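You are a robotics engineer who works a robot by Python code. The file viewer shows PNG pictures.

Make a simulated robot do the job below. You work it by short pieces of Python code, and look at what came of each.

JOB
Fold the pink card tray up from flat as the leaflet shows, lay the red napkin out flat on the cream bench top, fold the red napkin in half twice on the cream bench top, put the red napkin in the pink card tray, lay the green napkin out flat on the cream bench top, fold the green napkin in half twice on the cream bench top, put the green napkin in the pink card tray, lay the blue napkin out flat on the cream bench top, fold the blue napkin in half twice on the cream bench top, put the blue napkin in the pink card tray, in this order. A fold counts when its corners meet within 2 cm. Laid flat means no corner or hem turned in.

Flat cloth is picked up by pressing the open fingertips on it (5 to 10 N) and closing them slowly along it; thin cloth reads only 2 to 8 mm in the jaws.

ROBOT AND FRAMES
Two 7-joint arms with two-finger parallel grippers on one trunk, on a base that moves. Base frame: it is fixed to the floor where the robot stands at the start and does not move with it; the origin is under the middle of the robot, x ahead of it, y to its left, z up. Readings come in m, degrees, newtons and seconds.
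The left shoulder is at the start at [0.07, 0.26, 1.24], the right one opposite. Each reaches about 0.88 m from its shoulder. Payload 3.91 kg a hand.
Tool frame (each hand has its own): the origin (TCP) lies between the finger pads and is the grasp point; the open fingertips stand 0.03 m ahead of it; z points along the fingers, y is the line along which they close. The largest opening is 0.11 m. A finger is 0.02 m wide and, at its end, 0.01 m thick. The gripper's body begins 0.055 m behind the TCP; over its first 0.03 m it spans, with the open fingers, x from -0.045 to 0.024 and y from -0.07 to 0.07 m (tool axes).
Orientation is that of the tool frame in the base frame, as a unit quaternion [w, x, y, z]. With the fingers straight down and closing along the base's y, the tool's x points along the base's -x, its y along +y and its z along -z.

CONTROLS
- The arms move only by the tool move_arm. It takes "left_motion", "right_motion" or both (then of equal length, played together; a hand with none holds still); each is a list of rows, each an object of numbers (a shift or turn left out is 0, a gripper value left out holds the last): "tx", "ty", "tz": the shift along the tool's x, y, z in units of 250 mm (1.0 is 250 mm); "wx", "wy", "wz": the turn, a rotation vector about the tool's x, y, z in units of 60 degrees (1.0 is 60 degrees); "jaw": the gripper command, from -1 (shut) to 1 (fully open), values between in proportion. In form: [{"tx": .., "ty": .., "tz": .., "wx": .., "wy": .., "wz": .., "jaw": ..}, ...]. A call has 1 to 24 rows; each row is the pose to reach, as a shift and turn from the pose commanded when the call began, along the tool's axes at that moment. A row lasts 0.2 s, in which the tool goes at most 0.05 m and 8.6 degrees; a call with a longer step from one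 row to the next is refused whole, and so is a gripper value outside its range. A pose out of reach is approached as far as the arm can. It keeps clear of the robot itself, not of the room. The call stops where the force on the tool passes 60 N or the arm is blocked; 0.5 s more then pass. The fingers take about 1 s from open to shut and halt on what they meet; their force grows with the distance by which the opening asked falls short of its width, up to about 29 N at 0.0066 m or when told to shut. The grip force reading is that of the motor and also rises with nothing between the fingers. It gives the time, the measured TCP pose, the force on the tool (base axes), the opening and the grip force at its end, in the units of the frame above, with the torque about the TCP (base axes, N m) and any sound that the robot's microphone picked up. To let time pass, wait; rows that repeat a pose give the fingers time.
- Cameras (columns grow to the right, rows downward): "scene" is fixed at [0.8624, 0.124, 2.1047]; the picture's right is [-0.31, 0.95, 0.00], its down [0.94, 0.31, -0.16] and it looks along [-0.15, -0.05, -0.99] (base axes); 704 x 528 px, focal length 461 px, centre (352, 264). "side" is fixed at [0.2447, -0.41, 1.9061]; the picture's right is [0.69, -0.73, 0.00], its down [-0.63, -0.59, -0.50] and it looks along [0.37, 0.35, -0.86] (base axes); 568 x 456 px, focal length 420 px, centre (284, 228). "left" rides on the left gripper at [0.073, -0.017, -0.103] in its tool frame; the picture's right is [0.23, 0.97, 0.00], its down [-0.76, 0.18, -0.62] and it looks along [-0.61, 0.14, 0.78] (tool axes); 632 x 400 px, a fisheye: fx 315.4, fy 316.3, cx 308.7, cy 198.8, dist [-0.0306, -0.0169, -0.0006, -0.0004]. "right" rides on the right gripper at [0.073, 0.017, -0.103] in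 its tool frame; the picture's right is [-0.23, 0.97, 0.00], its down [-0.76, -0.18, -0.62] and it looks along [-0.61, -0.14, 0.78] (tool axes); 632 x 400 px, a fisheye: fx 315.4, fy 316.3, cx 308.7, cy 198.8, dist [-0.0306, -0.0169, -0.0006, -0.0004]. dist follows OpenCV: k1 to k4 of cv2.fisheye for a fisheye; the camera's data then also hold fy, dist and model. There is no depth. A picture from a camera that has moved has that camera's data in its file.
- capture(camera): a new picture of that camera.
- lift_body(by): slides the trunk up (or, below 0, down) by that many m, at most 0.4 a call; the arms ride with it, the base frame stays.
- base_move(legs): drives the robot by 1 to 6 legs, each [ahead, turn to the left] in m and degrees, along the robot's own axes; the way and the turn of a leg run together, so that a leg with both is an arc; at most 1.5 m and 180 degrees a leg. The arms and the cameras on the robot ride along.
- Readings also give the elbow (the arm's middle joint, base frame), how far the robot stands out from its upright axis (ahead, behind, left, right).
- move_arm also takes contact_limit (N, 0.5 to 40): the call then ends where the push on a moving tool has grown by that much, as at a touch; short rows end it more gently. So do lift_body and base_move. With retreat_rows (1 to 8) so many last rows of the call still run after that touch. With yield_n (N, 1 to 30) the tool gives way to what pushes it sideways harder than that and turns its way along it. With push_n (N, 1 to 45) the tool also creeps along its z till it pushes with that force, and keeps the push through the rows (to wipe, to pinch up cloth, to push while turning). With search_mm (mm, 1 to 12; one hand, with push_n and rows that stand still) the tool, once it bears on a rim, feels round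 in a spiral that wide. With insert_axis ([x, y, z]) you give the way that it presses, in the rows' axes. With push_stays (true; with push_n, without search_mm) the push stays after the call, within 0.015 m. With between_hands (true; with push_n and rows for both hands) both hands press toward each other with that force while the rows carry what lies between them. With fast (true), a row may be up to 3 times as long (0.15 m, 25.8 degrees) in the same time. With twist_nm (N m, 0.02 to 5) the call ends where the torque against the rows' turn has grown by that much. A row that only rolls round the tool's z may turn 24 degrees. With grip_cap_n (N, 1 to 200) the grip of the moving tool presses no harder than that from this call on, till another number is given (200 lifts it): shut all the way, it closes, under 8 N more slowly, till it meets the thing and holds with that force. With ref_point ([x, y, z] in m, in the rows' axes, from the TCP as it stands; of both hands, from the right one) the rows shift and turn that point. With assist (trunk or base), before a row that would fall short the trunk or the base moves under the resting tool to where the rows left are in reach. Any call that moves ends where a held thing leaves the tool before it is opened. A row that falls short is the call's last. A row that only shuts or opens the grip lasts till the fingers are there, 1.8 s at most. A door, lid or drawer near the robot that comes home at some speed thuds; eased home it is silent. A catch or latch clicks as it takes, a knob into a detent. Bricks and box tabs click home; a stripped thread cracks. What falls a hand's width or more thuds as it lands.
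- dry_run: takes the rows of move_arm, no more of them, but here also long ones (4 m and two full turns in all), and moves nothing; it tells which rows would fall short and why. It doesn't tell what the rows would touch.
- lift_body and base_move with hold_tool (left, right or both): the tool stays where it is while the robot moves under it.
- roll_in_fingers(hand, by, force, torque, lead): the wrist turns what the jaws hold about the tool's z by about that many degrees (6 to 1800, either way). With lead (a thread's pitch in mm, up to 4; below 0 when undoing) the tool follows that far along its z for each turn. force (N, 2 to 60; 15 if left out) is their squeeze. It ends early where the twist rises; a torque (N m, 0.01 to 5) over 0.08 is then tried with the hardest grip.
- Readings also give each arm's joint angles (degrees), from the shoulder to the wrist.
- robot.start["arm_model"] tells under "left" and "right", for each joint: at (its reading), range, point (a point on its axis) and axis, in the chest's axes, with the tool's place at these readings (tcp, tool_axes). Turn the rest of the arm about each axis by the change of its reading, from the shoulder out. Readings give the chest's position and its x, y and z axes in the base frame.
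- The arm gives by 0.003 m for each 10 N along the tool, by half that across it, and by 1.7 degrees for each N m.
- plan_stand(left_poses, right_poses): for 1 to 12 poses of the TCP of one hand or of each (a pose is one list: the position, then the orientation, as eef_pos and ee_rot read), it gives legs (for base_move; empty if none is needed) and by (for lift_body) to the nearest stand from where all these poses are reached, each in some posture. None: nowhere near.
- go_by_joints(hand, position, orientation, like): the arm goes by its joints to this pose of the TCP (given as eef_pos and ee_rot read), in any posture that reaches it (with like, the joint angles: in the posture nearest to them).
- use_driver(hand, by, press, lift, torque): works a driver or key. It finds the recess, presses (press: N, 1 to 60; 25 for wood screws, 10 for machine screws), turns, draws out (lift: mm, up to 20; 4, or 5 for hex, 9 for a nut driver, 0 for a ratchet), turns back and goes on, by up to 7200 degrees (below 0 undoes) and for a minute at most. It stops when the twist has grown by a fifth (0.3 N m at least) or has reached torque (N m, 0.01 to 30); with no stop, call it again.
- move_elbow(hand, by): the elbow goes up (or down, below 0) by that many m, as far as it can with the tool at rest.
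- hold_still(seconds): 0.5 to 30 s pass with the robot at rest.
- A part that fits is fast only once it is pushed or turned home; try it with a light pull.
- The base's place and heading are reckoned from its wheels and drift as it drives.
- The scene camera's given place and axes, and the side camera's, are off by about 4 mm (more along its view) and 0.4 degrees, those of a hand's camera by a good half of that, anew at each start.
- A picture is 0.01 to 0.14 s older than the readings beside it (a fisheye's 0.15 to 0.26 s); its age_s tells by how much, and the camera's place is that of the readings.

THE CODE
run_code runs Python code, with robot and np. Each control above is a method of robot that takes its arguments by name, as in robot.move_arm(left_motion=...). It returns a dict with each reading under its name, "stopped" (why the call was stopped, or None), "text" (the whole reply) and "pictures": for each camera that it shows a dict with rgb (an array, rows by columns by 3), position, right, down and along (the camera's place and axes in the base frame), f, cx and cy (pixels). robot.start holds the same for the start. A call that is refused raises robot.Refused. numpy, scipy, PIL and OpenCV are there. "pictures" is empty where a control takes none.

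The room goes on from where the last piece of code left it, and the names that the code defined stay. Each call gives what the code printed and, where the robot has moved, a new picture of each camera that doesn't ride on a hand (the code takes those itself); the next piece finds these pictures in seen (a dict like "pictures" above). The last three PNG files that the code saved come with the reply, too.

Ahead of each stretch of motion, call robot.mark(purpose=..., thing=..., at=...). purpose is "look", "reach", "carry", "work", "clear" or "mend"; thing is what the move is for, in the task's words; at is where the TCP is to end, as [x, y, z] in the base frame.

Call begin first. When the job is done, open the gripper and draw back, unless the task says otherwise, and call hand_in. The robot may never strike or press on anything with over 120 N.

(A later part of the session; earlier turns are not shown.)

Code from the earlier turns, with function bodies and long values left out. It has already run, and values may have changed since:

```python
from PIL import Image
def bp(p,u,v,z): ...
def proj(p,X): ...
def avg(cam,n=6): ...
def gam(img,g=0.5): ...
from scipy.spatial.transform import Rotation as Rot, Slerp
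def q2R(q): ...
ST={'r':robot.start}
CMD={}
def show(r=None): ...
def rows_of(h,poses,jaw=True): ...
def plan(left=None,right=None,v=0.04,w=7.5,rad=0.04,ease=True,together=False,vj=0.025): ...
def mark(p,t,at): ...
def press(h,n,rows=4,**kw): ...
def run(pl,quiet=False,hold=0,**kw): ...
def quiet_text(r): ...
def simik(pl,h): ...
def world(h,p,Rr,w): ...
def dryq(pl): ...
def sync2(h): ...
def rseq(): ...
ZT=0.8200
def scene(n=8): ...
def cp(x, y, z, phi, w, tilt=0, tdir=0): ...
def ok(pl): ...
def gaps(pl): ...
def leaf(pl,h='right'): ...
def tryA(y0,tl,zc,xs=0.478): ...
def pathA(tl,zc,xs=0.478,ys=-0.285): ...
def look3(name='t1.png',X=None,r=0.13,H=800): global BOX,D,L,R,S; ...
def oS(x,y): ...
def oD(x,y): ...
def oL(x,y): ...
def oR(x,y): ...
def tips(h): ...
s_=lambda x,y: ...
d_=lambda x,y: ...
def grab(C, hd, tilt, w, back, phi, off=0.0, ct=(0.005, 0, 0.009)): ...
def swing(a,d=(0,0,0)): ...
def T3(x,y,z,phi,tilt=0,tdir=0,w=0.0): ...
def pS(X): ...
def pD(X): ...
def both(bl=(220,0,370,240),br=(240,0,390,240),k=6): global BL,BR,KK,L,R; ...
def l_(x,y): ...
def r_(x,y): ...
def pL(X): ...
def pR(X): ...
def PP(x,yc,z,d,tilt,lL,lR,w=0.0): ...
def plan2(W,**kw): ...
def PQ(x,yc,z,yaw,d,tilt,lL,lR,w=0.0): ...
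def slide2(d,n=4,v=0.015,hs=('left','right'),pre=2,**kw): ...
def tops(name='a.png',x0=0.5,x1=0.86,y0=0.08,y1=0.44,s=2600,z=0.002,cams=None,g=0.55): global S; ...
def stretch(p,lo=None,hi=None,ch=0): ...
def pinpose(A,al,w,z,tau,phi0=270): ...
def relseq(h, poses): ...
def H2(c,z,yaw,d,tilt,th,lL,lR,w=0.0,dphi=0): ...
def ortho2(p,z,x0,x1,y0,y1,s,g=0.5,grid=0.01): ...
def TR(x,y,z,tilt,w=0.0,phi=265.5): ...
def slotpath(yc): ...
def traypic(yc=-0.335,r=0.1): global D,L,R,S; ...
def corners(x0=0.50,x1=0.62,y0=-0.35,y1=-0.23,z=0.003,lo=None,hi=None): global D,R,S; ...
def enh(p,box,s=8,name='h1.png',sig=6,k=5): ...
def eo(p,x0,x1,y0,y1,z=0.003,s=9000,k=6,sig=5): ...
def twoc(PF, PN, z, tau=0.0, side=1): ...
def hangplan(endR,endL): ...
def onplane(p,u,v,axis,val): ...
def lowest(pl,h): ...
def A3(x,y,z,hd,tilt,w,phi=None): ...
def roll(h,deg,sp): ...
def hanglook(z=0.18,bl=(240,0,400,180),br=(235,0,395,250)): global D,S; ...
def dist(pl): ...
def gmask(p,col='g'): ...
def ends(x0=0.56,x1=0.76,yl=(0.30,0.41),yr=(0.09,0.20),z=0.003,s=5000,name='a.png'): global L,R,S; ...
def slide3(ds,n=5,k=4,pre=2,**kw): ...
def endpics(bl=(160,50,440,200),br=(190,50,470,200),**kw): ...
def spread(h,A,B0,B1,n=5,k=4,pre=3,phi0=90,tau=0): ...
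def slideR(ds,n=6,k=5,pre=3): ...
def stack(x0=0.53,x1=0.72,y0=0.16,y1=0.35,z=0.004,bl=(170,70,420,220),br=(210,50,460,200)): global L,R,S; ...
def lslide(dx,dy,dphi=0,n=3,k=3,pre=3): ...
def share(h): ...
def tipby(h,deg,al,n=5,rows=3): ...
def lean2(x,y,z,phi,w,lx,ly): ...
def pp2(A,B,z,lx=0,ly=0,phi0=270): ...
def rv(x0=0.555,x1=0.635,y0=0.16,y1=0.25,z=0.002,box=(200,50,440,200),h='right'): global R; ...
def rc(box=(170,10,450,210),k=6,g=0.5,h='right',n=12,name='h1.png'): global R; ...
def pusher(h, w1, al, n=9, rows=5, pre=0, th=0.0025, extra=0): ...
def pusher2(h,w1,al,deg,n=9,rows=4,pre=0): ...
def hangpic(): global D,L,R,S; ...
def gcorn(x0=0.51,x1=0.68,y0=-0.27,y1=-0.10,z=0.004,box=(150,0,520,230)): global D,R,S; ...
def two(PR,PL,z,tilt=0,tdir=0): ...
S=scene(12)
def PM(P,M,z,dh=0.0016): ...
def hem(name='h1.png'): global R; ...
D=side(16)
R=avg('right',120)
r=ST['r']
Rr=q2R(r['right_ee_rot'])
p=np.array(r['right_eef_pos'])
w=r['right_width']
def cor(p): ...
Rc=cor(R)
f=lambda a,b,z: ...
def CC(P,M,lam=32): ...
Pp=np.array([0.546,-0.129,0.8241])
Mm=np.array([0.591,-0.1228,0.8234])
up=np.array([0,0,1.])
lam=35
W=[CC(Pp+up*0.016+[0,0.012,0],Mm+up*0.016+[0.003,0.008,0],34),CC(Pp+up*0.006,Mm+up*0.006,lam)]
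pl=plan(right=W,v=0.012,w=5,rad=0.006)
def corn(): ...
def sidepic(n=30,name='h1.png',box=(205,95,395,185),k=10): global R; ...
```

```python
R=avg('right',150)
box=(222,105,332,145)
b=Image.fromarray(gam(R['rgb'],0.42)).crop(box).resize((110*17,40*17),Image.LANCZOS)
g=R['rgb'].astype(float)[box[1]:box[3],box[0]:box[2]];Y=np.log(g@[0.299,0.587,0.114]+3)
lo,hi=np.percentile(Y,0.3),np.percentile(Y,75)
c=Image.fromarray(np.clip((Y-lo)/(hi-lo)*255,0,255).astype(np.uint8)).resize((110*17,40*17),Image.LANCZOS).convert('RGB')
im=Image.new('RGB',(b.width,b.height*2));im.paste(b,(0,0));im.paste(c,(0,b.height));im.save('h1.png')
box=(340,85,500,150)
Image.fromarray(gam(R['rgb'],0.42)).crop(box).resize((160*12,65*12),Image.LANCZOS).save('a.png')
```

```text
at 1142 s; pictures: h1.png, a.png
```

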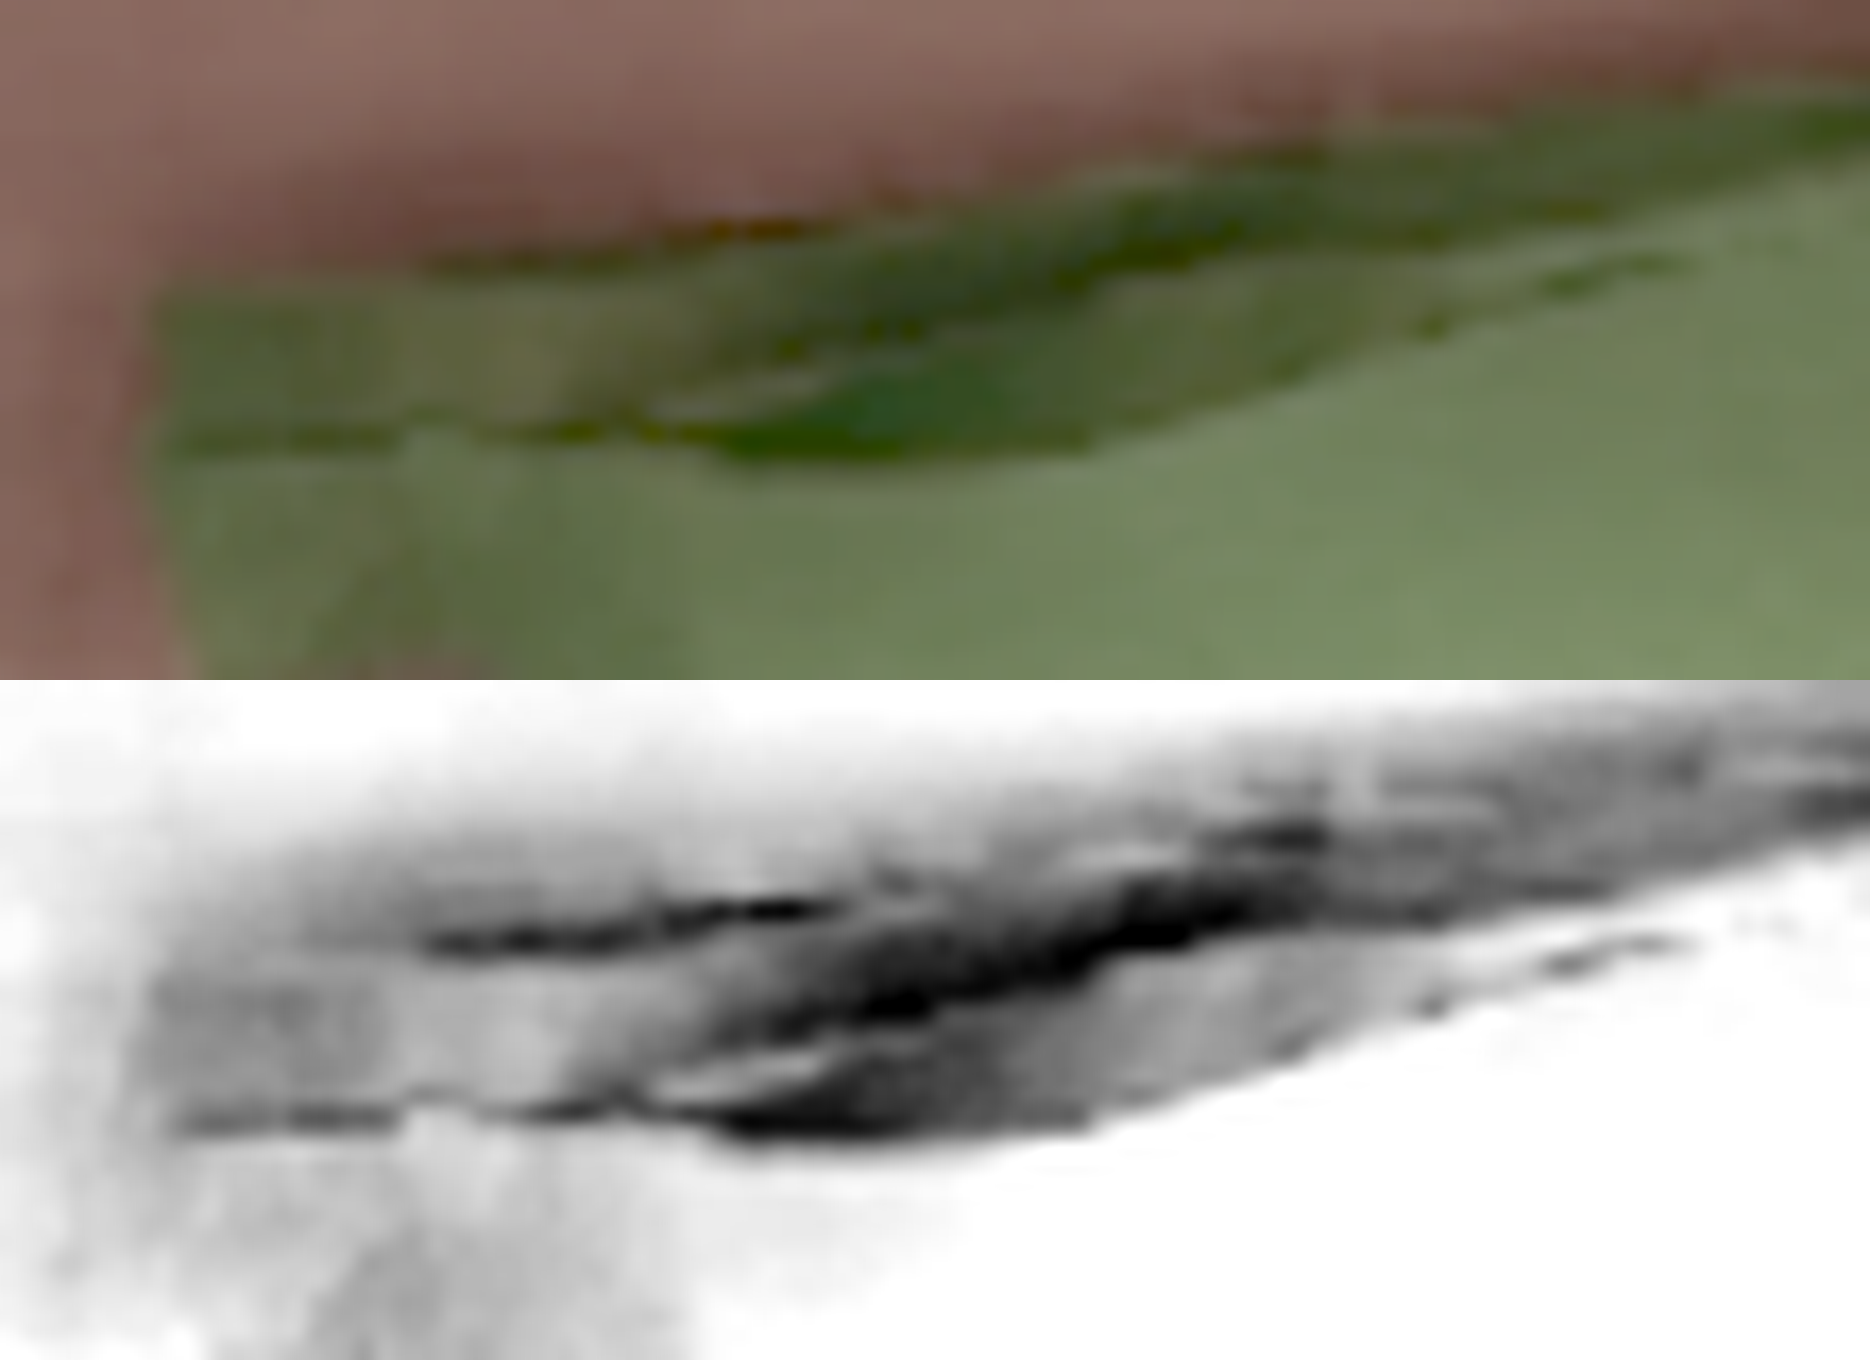

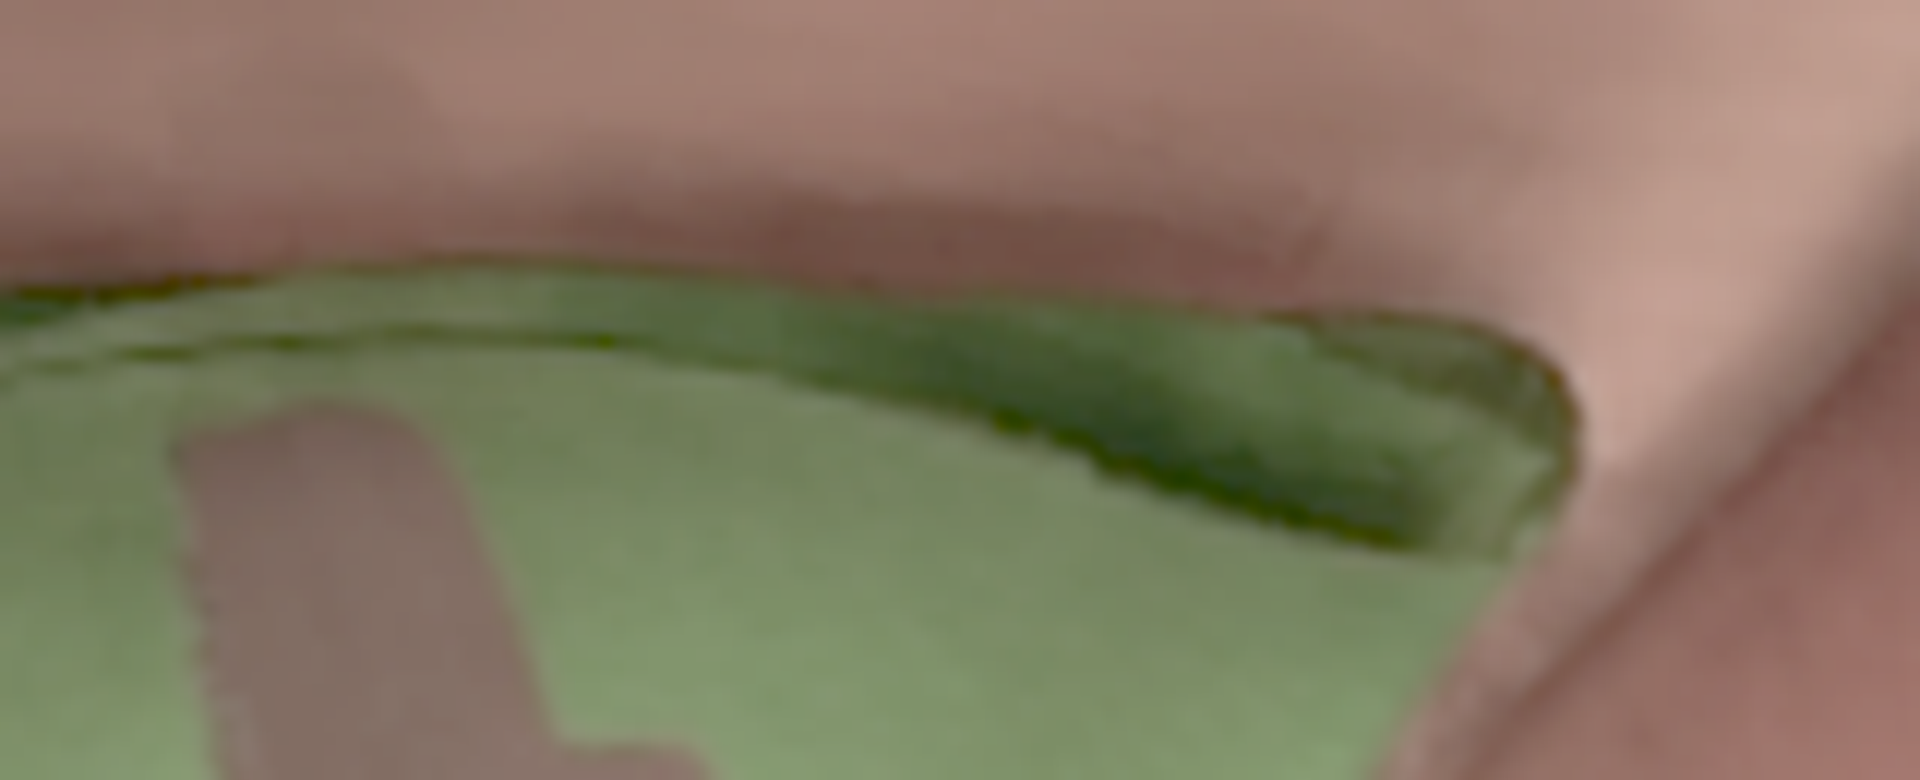

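```python
def share2(h='right',zc=0.8245):
    r=ST['r'];F=np.array(r[h+'_contact_force']);T=np.array(r[h+'_wrist_torque']);p=np.array(r[h+'_eef_pos']);rz=zc-p[2]
    X=p[:2]+[(rz*F[0]-T[1])/F[2],(T[0]+rz*F[1])/F[2]];c=corn()
    print('F',F,'T',T,'centre',X.round(4),'corners',np.round(c,4).tolist(),'dz far-near mm',round((c[1][2]-c[0][2])*1000,2))
def dnax(h='right'): return [float(x) for x in CMD[h][1].inv().apply([0,0,-1])]
Pp=np.array([0.552,-0.131,0.8247]);Mm=np.array([0.592,-0.131,0.8247])
mark('look','green napkin',CC(Pp,Mm,lam)[0])
run(plan(right=[CC(Pp+up*0.005,Mm+up*0.005,lam),CC(Pp+up*0.001,Mm+up*0.001,lam)],v=0.006,w=4,rad=0.003),quiet=True)
r0=robot.hold_still(seconds=0.5);print('air',r0['right_contact_force'],r0['right_wrist_torque'])
press('right',8,6,insert_axis=dnax());share2()
sidepic(20)
```

```text
air [-0.8, -0.6, 0.1] [0.01, 0.0, -0.03]
  >> stops so far: 2, the hardest at 84 N
F [-0.9 -1.   8.7] T [-0.06 -0.03  0.05] centre [ 0.5793 -0.1245] corners [[0.5522, -0.1302, 0.8254], [0.5927, -0.1304, 0.8252]] dz far-near mm -0.13
corners [[ 0.5522 -0.1302  0.8254]
 [ 0.5927 -0.1304  0.8252]] [array([562., 495.]), array([1399.,  319.])]
at 1145 s; pictures: scene, side, h1.png
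```

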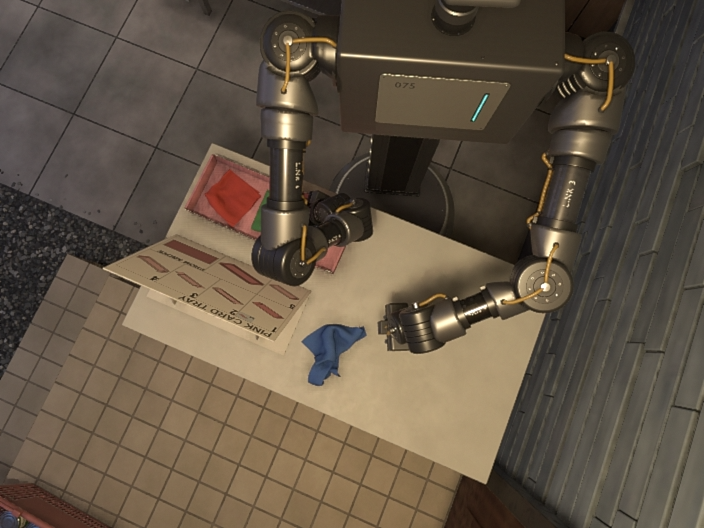

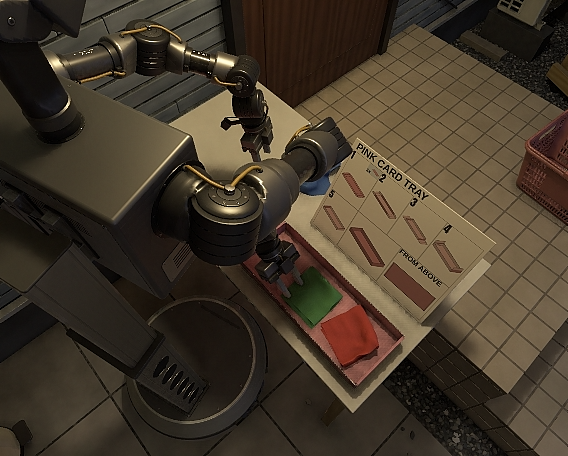

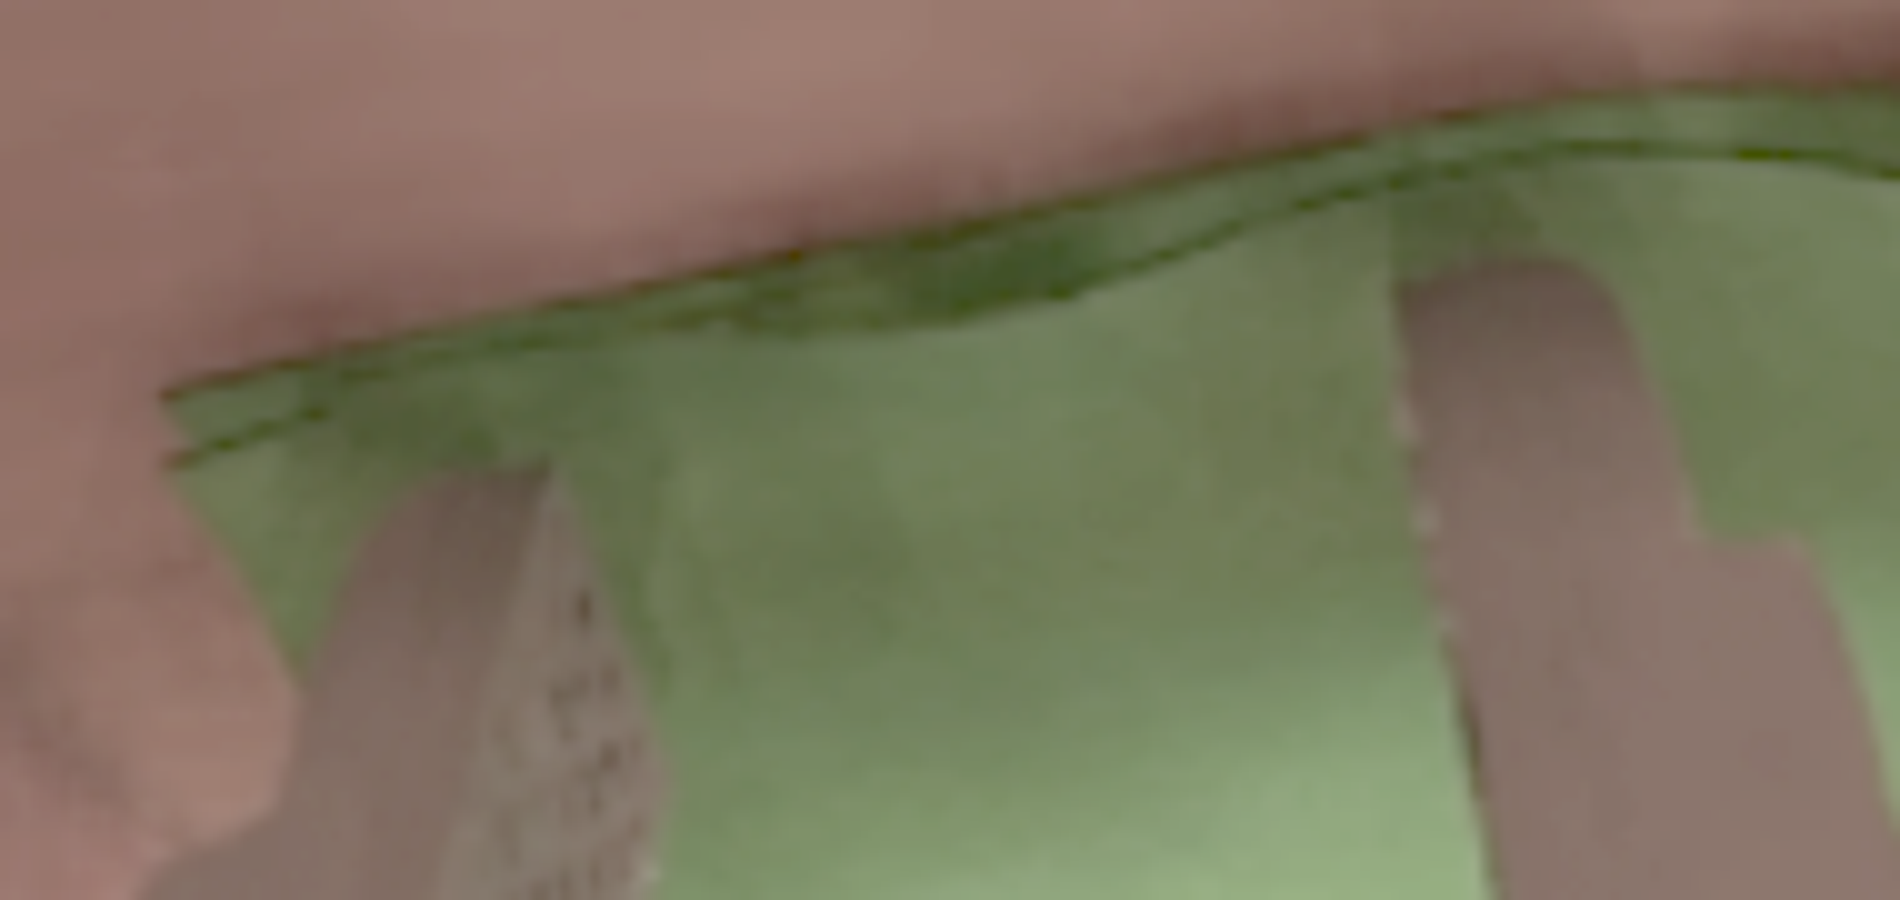

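```python
L=avg('left',12)
f=lambda a,b,z=0.001:np.round(bp(L,130+a/6-0.5,60+b/6-0.5,ZT+z),4)
print('D',f(1082,490),'P1',f(935,497),'loop',f(868,513,0.003),'P2',f(1135,680),'nose',f(960,575,0.012),f(1100,700,0.012))
Dc=f(1082,490)[:2]
print(tips('left'))
```

```text
D [0.8317 0.1578 0.821 ] P1 [0.8165 0.1464 0.821 ] loop [0.8098 0.1408 0.823 ] P2 [0.856  0.1344 0.821 ] nose [0.8218 0.145  0.832 ] [0.8485 0.137  0.832 ]
[0.8045 0.2025 0.8966]
at 1145 s; pictures: none, as the robot has not moved
```

```python
B=np.array([0.834,0.1545])
WL=[pinpose(B+[-0.004,0.012],200,0.046,0.045,1.5,-90),pinpose(B,200,0.046,0.02,1.5,-90),pinpose(B,200,0.046,0.004,1.5,-90)]
WR=[CC(Pp+[0,0.006,0.03],Mm+[0,0.006,0.03],33),cp(0.60,-0.085,0.08,420,0.045,14,265),cp(0.66,-0.03,0.11,350,0.046)]
pl=plan(left=WL,right=WR,v=0.03,w=8,rad=0.012)
print(len(pl['left']),gaps(pl),leaf(pl),leaf(pl,'left'))
mark('reach','blue napkin',WL[-1][0])
if ok(pl) and gaps(pl)>0.03:
    run(pl,quiet=True);press('left',4,3);show();share('left')
L=avg('left',10);Image.fromarray(gam(L['rgb'],0.5)).crop((200,40,480,260)).resize((1680,1320),Image.LANCZOS).save('h1.png')
```

```text
16 0.098 0.159 0.176
NOT OK left hand would fall short: row 13, 14, 15, 16 (row 13: joint 2 at its end (1 is at the shoulder); short by 0.007 m and 0.0 degrees; the last pose is in reach with the trunk moved by -0.05 m; with assist the robot looks for a place from which the rows are in reach) 0.41
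at 1145 s; pictures: scene, side, h1.png
```

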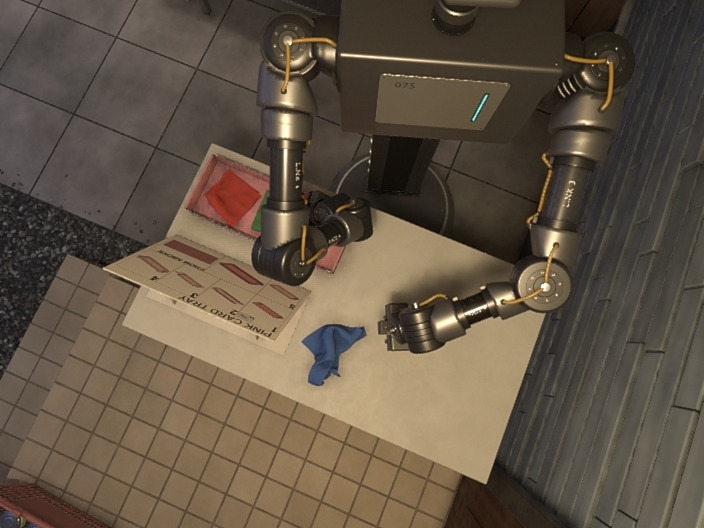

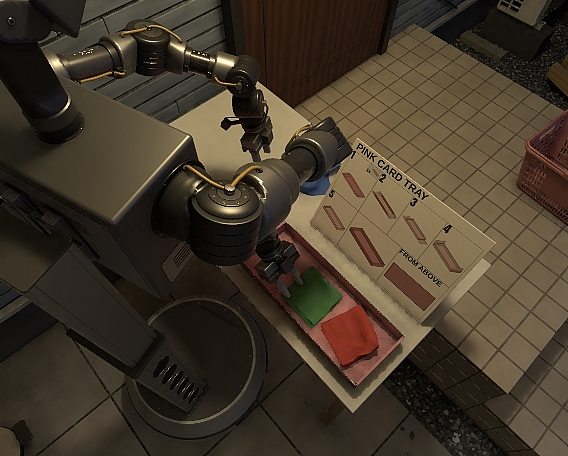

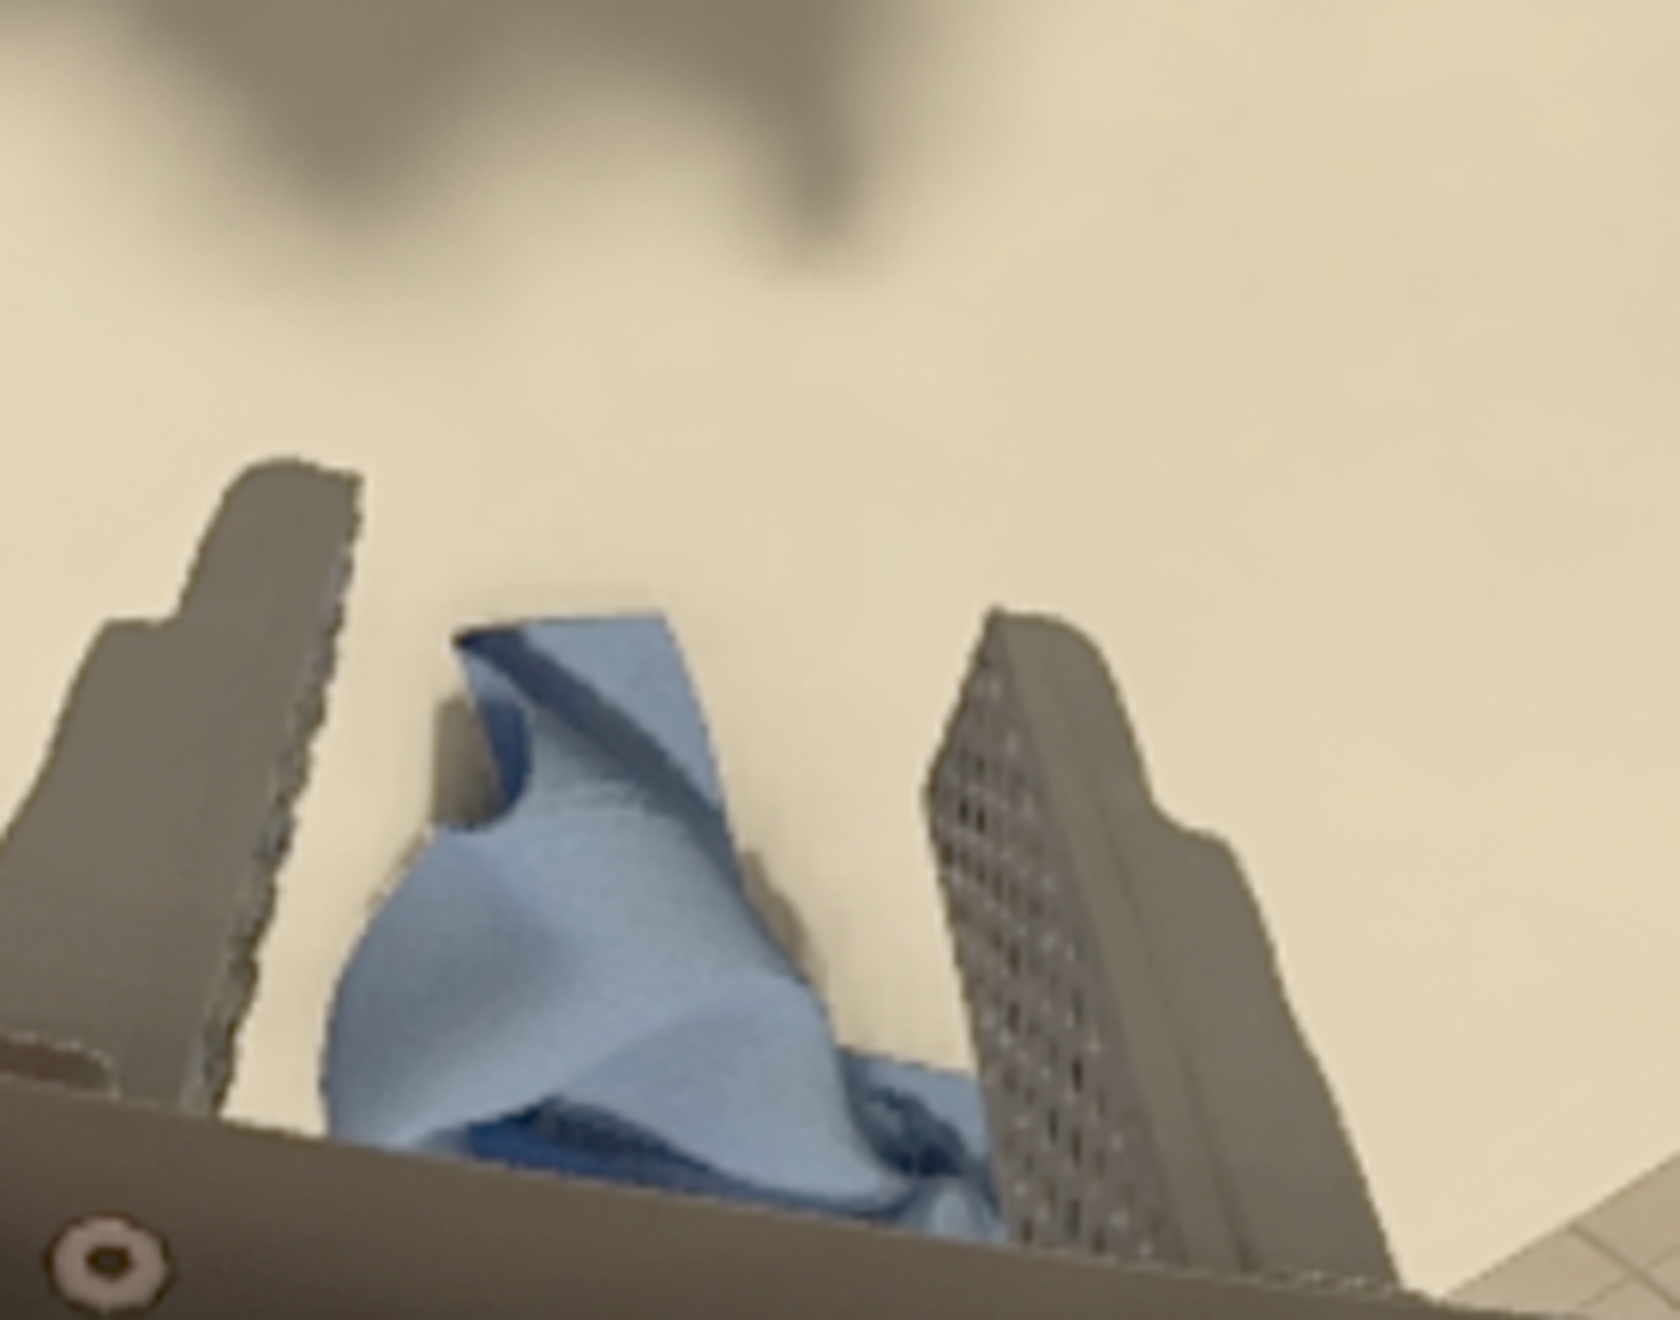

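```python
for tau in (8,12,16,20):
    B=np.array([0.8355,0.154])
    WL=[pinpose(B+[-0.008,0.014],20,0.03,0.045,tau,90),pinpose(B,20,0.02,0.02,tau,90),pinpose(B,20,0.02,0.004,tau,90)]
    t=dryq(plan(left=WL+[pinpose(B,20,0.02,-0.002,tau,90)]));print(tau,t[:90])
    if 'every' in t: break
pl=plan(left=WL,right=WR,v=0.03,w=8,rad=0.012)
print(len(pl['left']),gaps(pl),leaf(pl),leaf(pl,'left'))
mark('reach','blue napkin',WL[-1][0])
if ok(pl) and gaps(pl)>0.03:
    run(pl,quiet=True);press('left',4,3,insert_axis=dnax('left'));show()
L=avg('left',10);Image.fromarray(gam(L['rgb'],0.5)).crop((200,40,480,260)).resize((1400,1100),Image.LANCZOS).save('h1.png')
```

```text
8 left hand would fall short: row 5 (row 5: the arm would meet the robot's body; short by 0.
12 every row is in reach
16 0.09 0.159 0.19
  >> stops so far: 2, the hardest at 84 N
t 1151.4 stopped None {}
left [0.8452 0.1591 0.8547] z [ 0.195  0.067 -0.978] phi 110.0 F [0.1, 1.4, 3.9] w 0.0199 g 0.0 
    q [46.3, -16.5, -50.8, 36.9, -43.6, -66.1, 8.0] el [0.5839, 0.3119, 1.139]
right [ 0.6596 -0.0303  0.9575] z [-0.001  0.006 -1.   ] phi -9.6 F [-0.1, 0.1, 0.2] w 0.045 g 0.1 
    q [85.4, 29.0, -124.6, 131.0, -62.7, -26.4, 29.7] el [0.7823, -0.2096, 1.3268]
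at 1151 s; pictures: scene, side, h1.png
```

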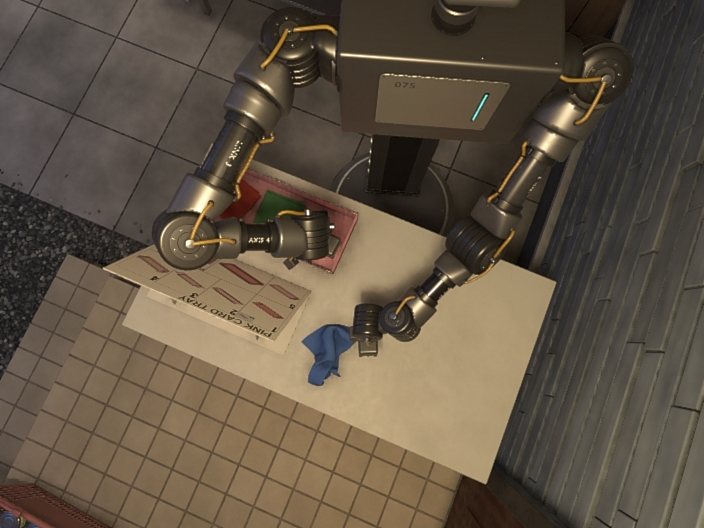

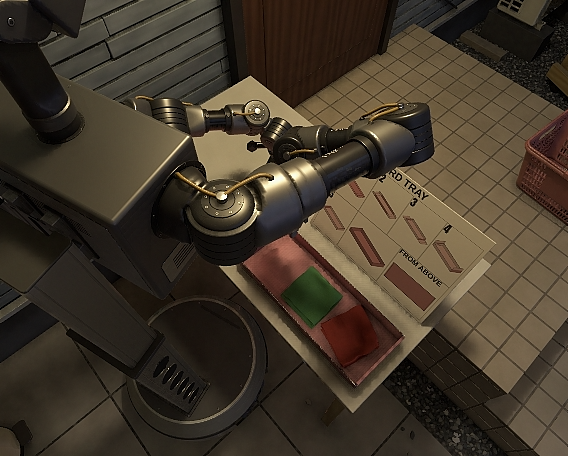

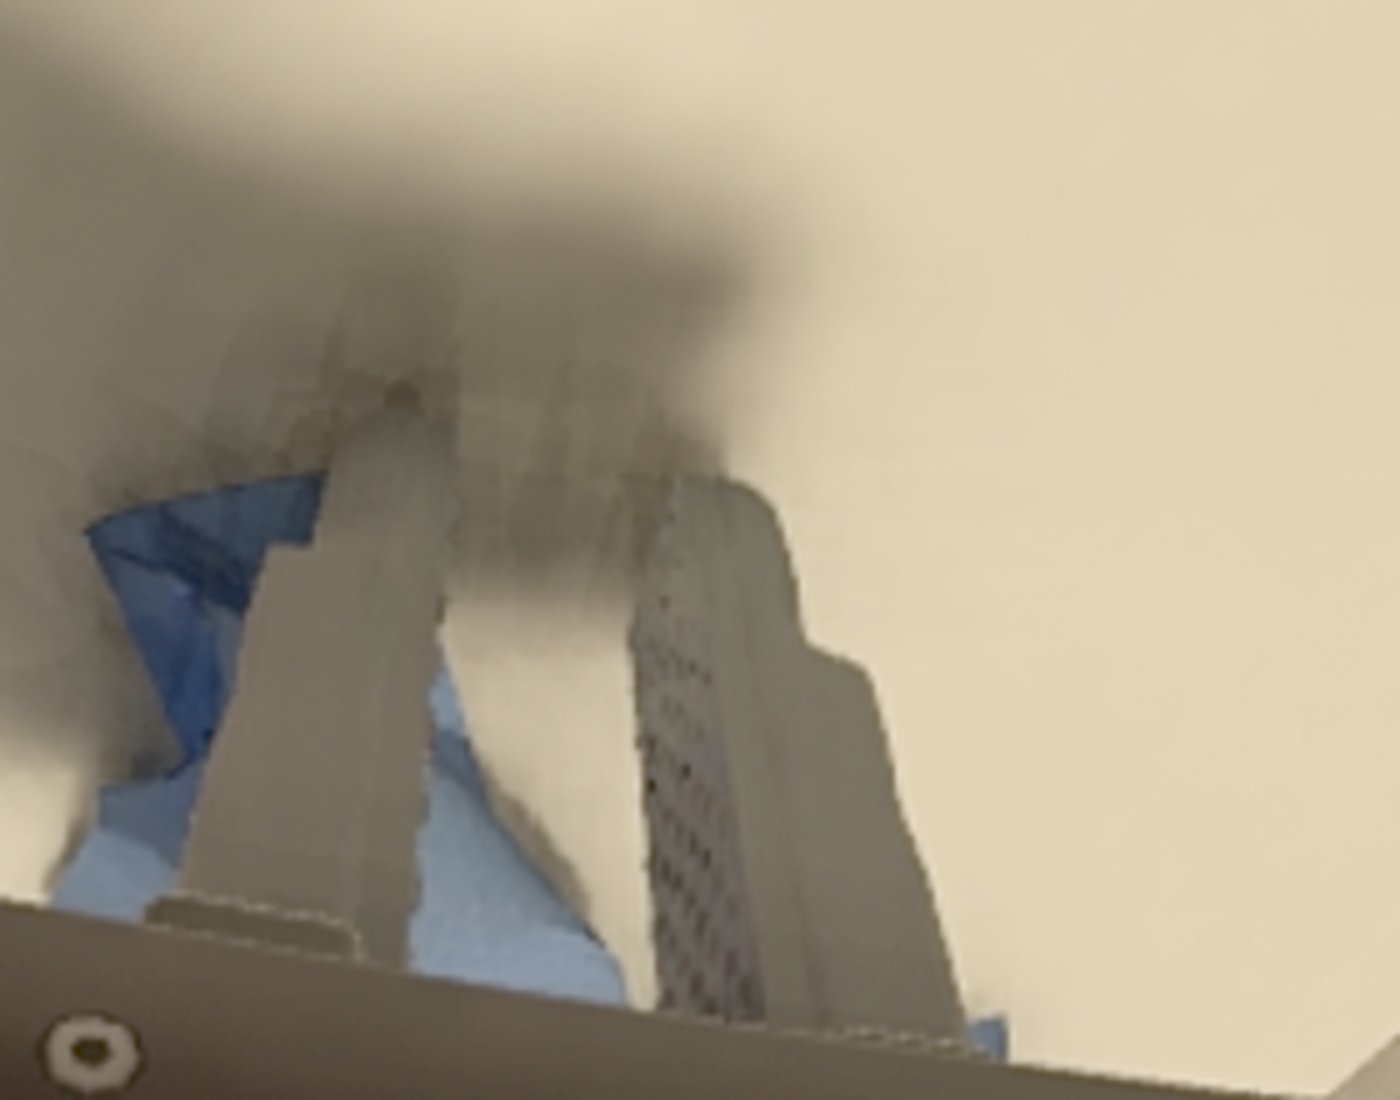

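```python
def drag(h,d,n=3.5,v=0.018,dphi=0,piv=None):
    p,Rr,w=CMD[h];k=int(np.ceil(np.linalg.norm(d)/v))+1;sp=np.ones(k);sp[0]=.5;sp[-1]=.5;s=np.cumsum(sp)/sp.sum();seq=[]
    for t in s:
        dR=Rot.from_euler('z',dphi*t,degrees=True);q=p if piv is None else np.r_[piv,p[2]]+dR.apply(p-np.r_[piv,p[2]])
        seq.append((q+np.r_[d,0]*t,dR*Rr,w))
    return seq
d=0.07*np.array([np.cos(np.radians(126)),np.sin(np.radians(126))])
seq=drag('left',d,v=0.015);print(dryq({'left':seq}))
mark('carry','blue napkin',seq[-1][0])
r=robot.move_arm(left_motion=rows_of('left',seq,jaw=False),push_n=3.5,insert_axis=dnax('left'));ST['r']=r;sync2('left');print(quiet_text(r));show()
def bluepic(x0=0.68,x1=1.0,y0=-0.02,y1=0.32):
    global S,D,L
    S=scene(10);L=avg('left',8)
    ortho2(S,0.005,x0,x1,y0,y1,3300,0.55,0.02).save('a.png')
    Image.fromarray(gam(L['rgb'],0.5)).crop((170,40,480,270)).resize((1550,1150),Image.LANCZOS).save('h1.png')
bluepic()
```

```text
every row is in reach
[]
t 1153.1 stopped None {}
left [0.8049 0.2154 0.8536] z [ 0.196  0.065 -0.979] phi 110.2 F [1.5, 0.0, 4.6] w 0.0199 g 0.1 
    q [37.7, -6.6, -43.5, 58.3, -58.8, -75.7, 16.8] el [0.5442, 0.3712, 1.088]
right [ 0.6599 -0.0307  0.9572] z [-0.001  0.006 -1.   ] phi -9.6 F [-0.5, 0.0, 0.3] w 0.045 g 0.0 
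    q [85.4, 29.0, -124.6, 131.0, -62.7, -26.4, 29.7] el [0.782, -0.2112, 1.3266]
at 1153 s; pictures: scene, side, a.png, h1.png
```

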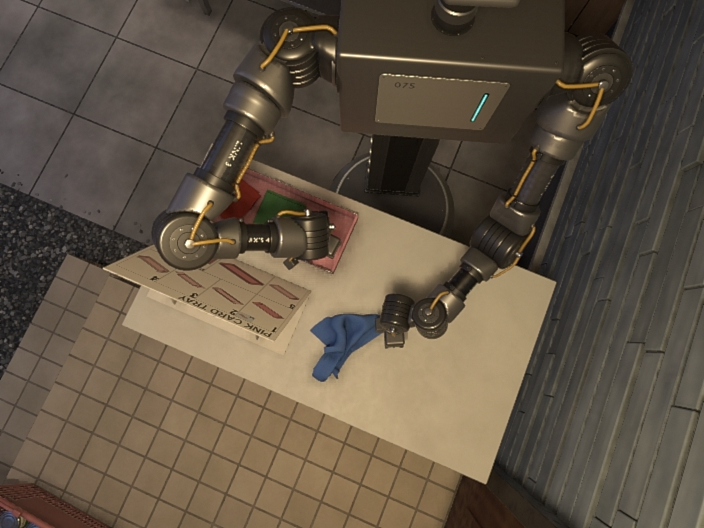

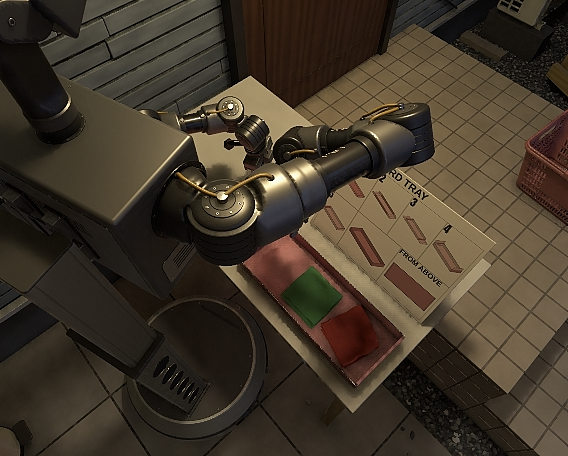

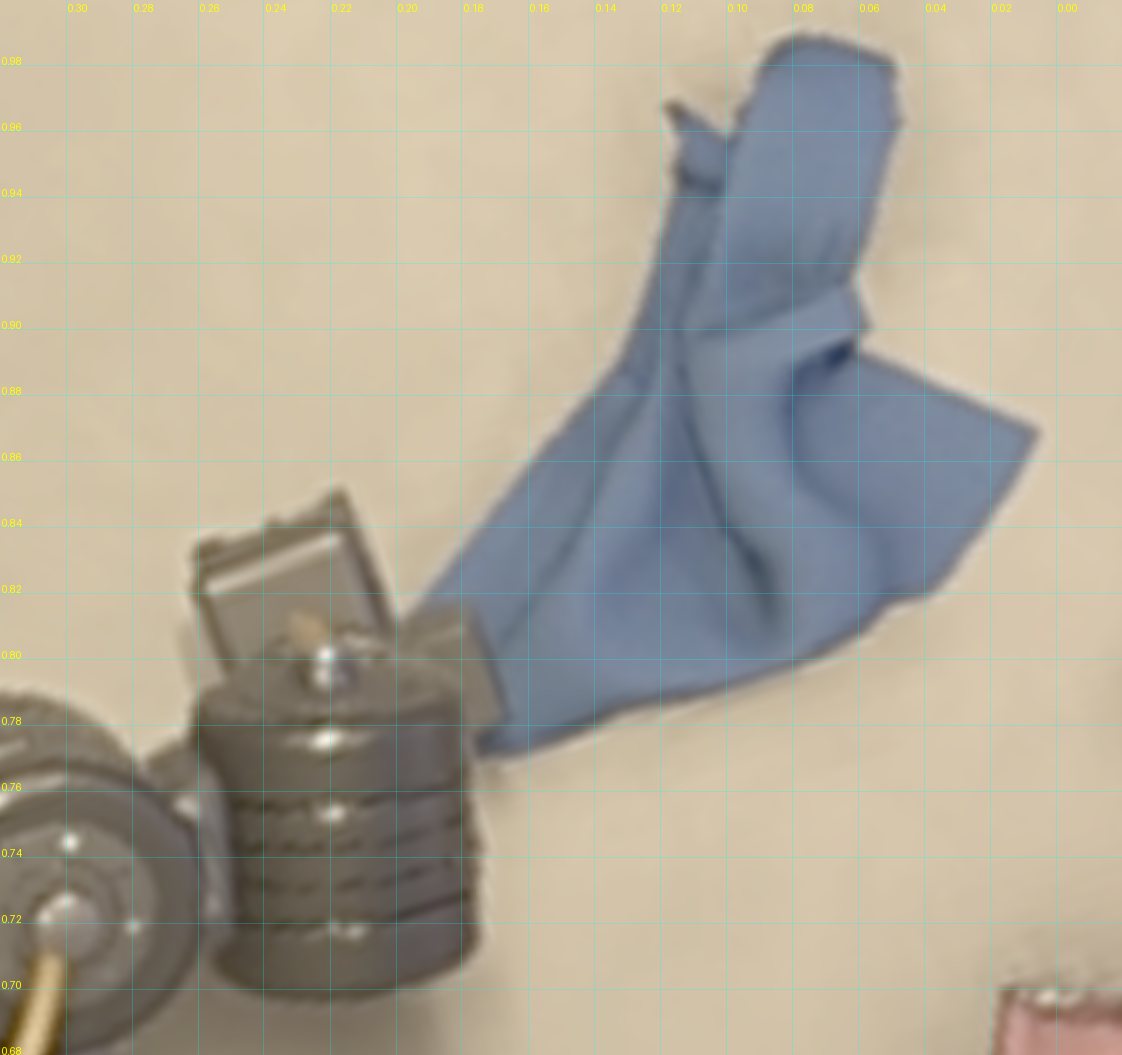

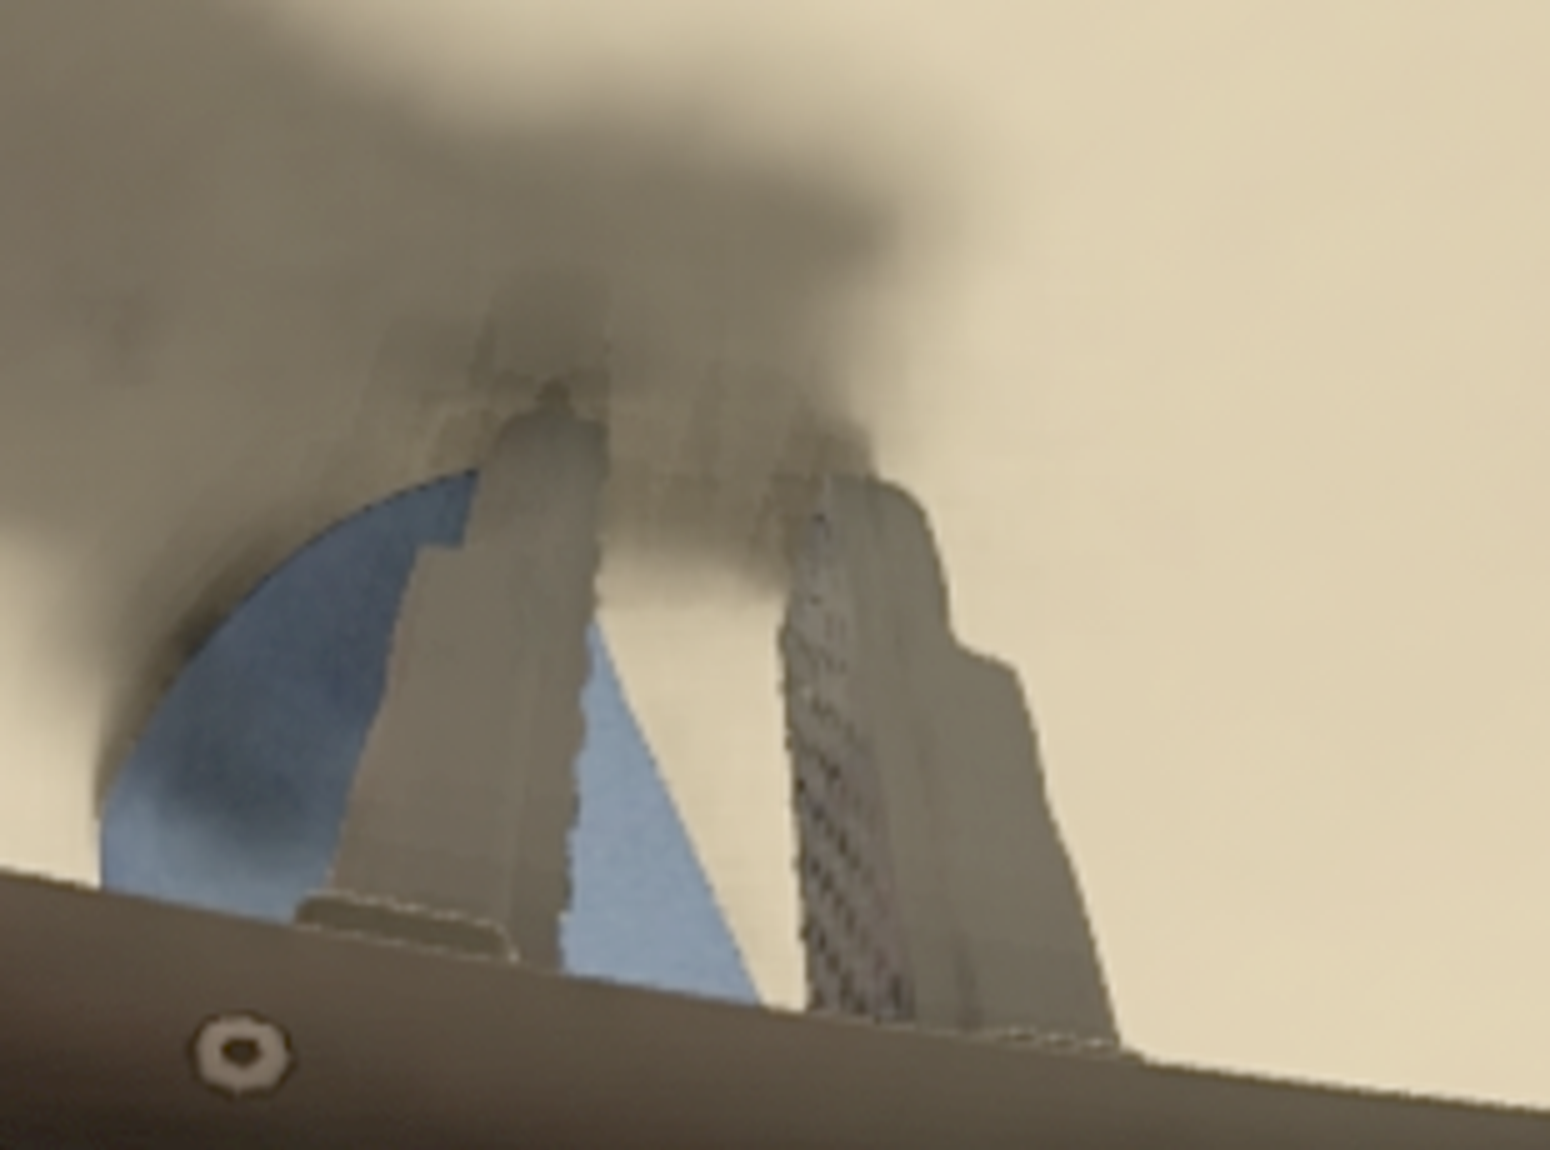

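```python
d=0.115*np.array([np.cos(np.radians(118)),np.sin(np.radians(118))])
seq=drag('left',d,v=0.016,dphi=38,piv=[0.794,0.211]);t=dryq({'left':seq});print(t,simik({'left':seq},'left'))
if 'every' in t:
    mark('carry','blue napkin',seq[-1][0])
    r=robot.move_arm(left_motion=rows_of('left',seq,jaw=False),push_n=3.5,insert_axis=dnax('left'));ST['r']=r;sync2('left');print(quiet_text(r));show()
    bluepic(0.66,0.98,0.02,0.36)
```

```text
every row is in reach (array([0.37, 0.38, 0.38, 0.38, 0.38, 0.38, 0.38, 0.38, 0.38]), array([ 22.,  -3., -19.,  77., -62., -98.,  35.]))
[]
t 1155.3 stopped None {}
left [0.7454 0.3219 0.8538] z [ 0.116  0.171 -0.978] phi 147.8 F [1.0, -0.8, 3.8] w 0.02 g 0.1 
    q [21.4, -3.6, -18.5, 78.2, -60.9, -98.1, 33.6] el [0.4601, 0.3796, 1.0315]
right [ 0.6598 -0.0305  0.9574] z [-0.001  0.006 -1.   ] phi -9.6 F [0.3, -1.1, -0.5] w 0.045 g 0.1 
    q [85.4, 29.0, -124.6, 131.0, -62.7, -26.4, 29.7] el [0.7836, -0.2067, 1.3253]
at 1155 s; pictures: scene, side, a.png, h1.png
```

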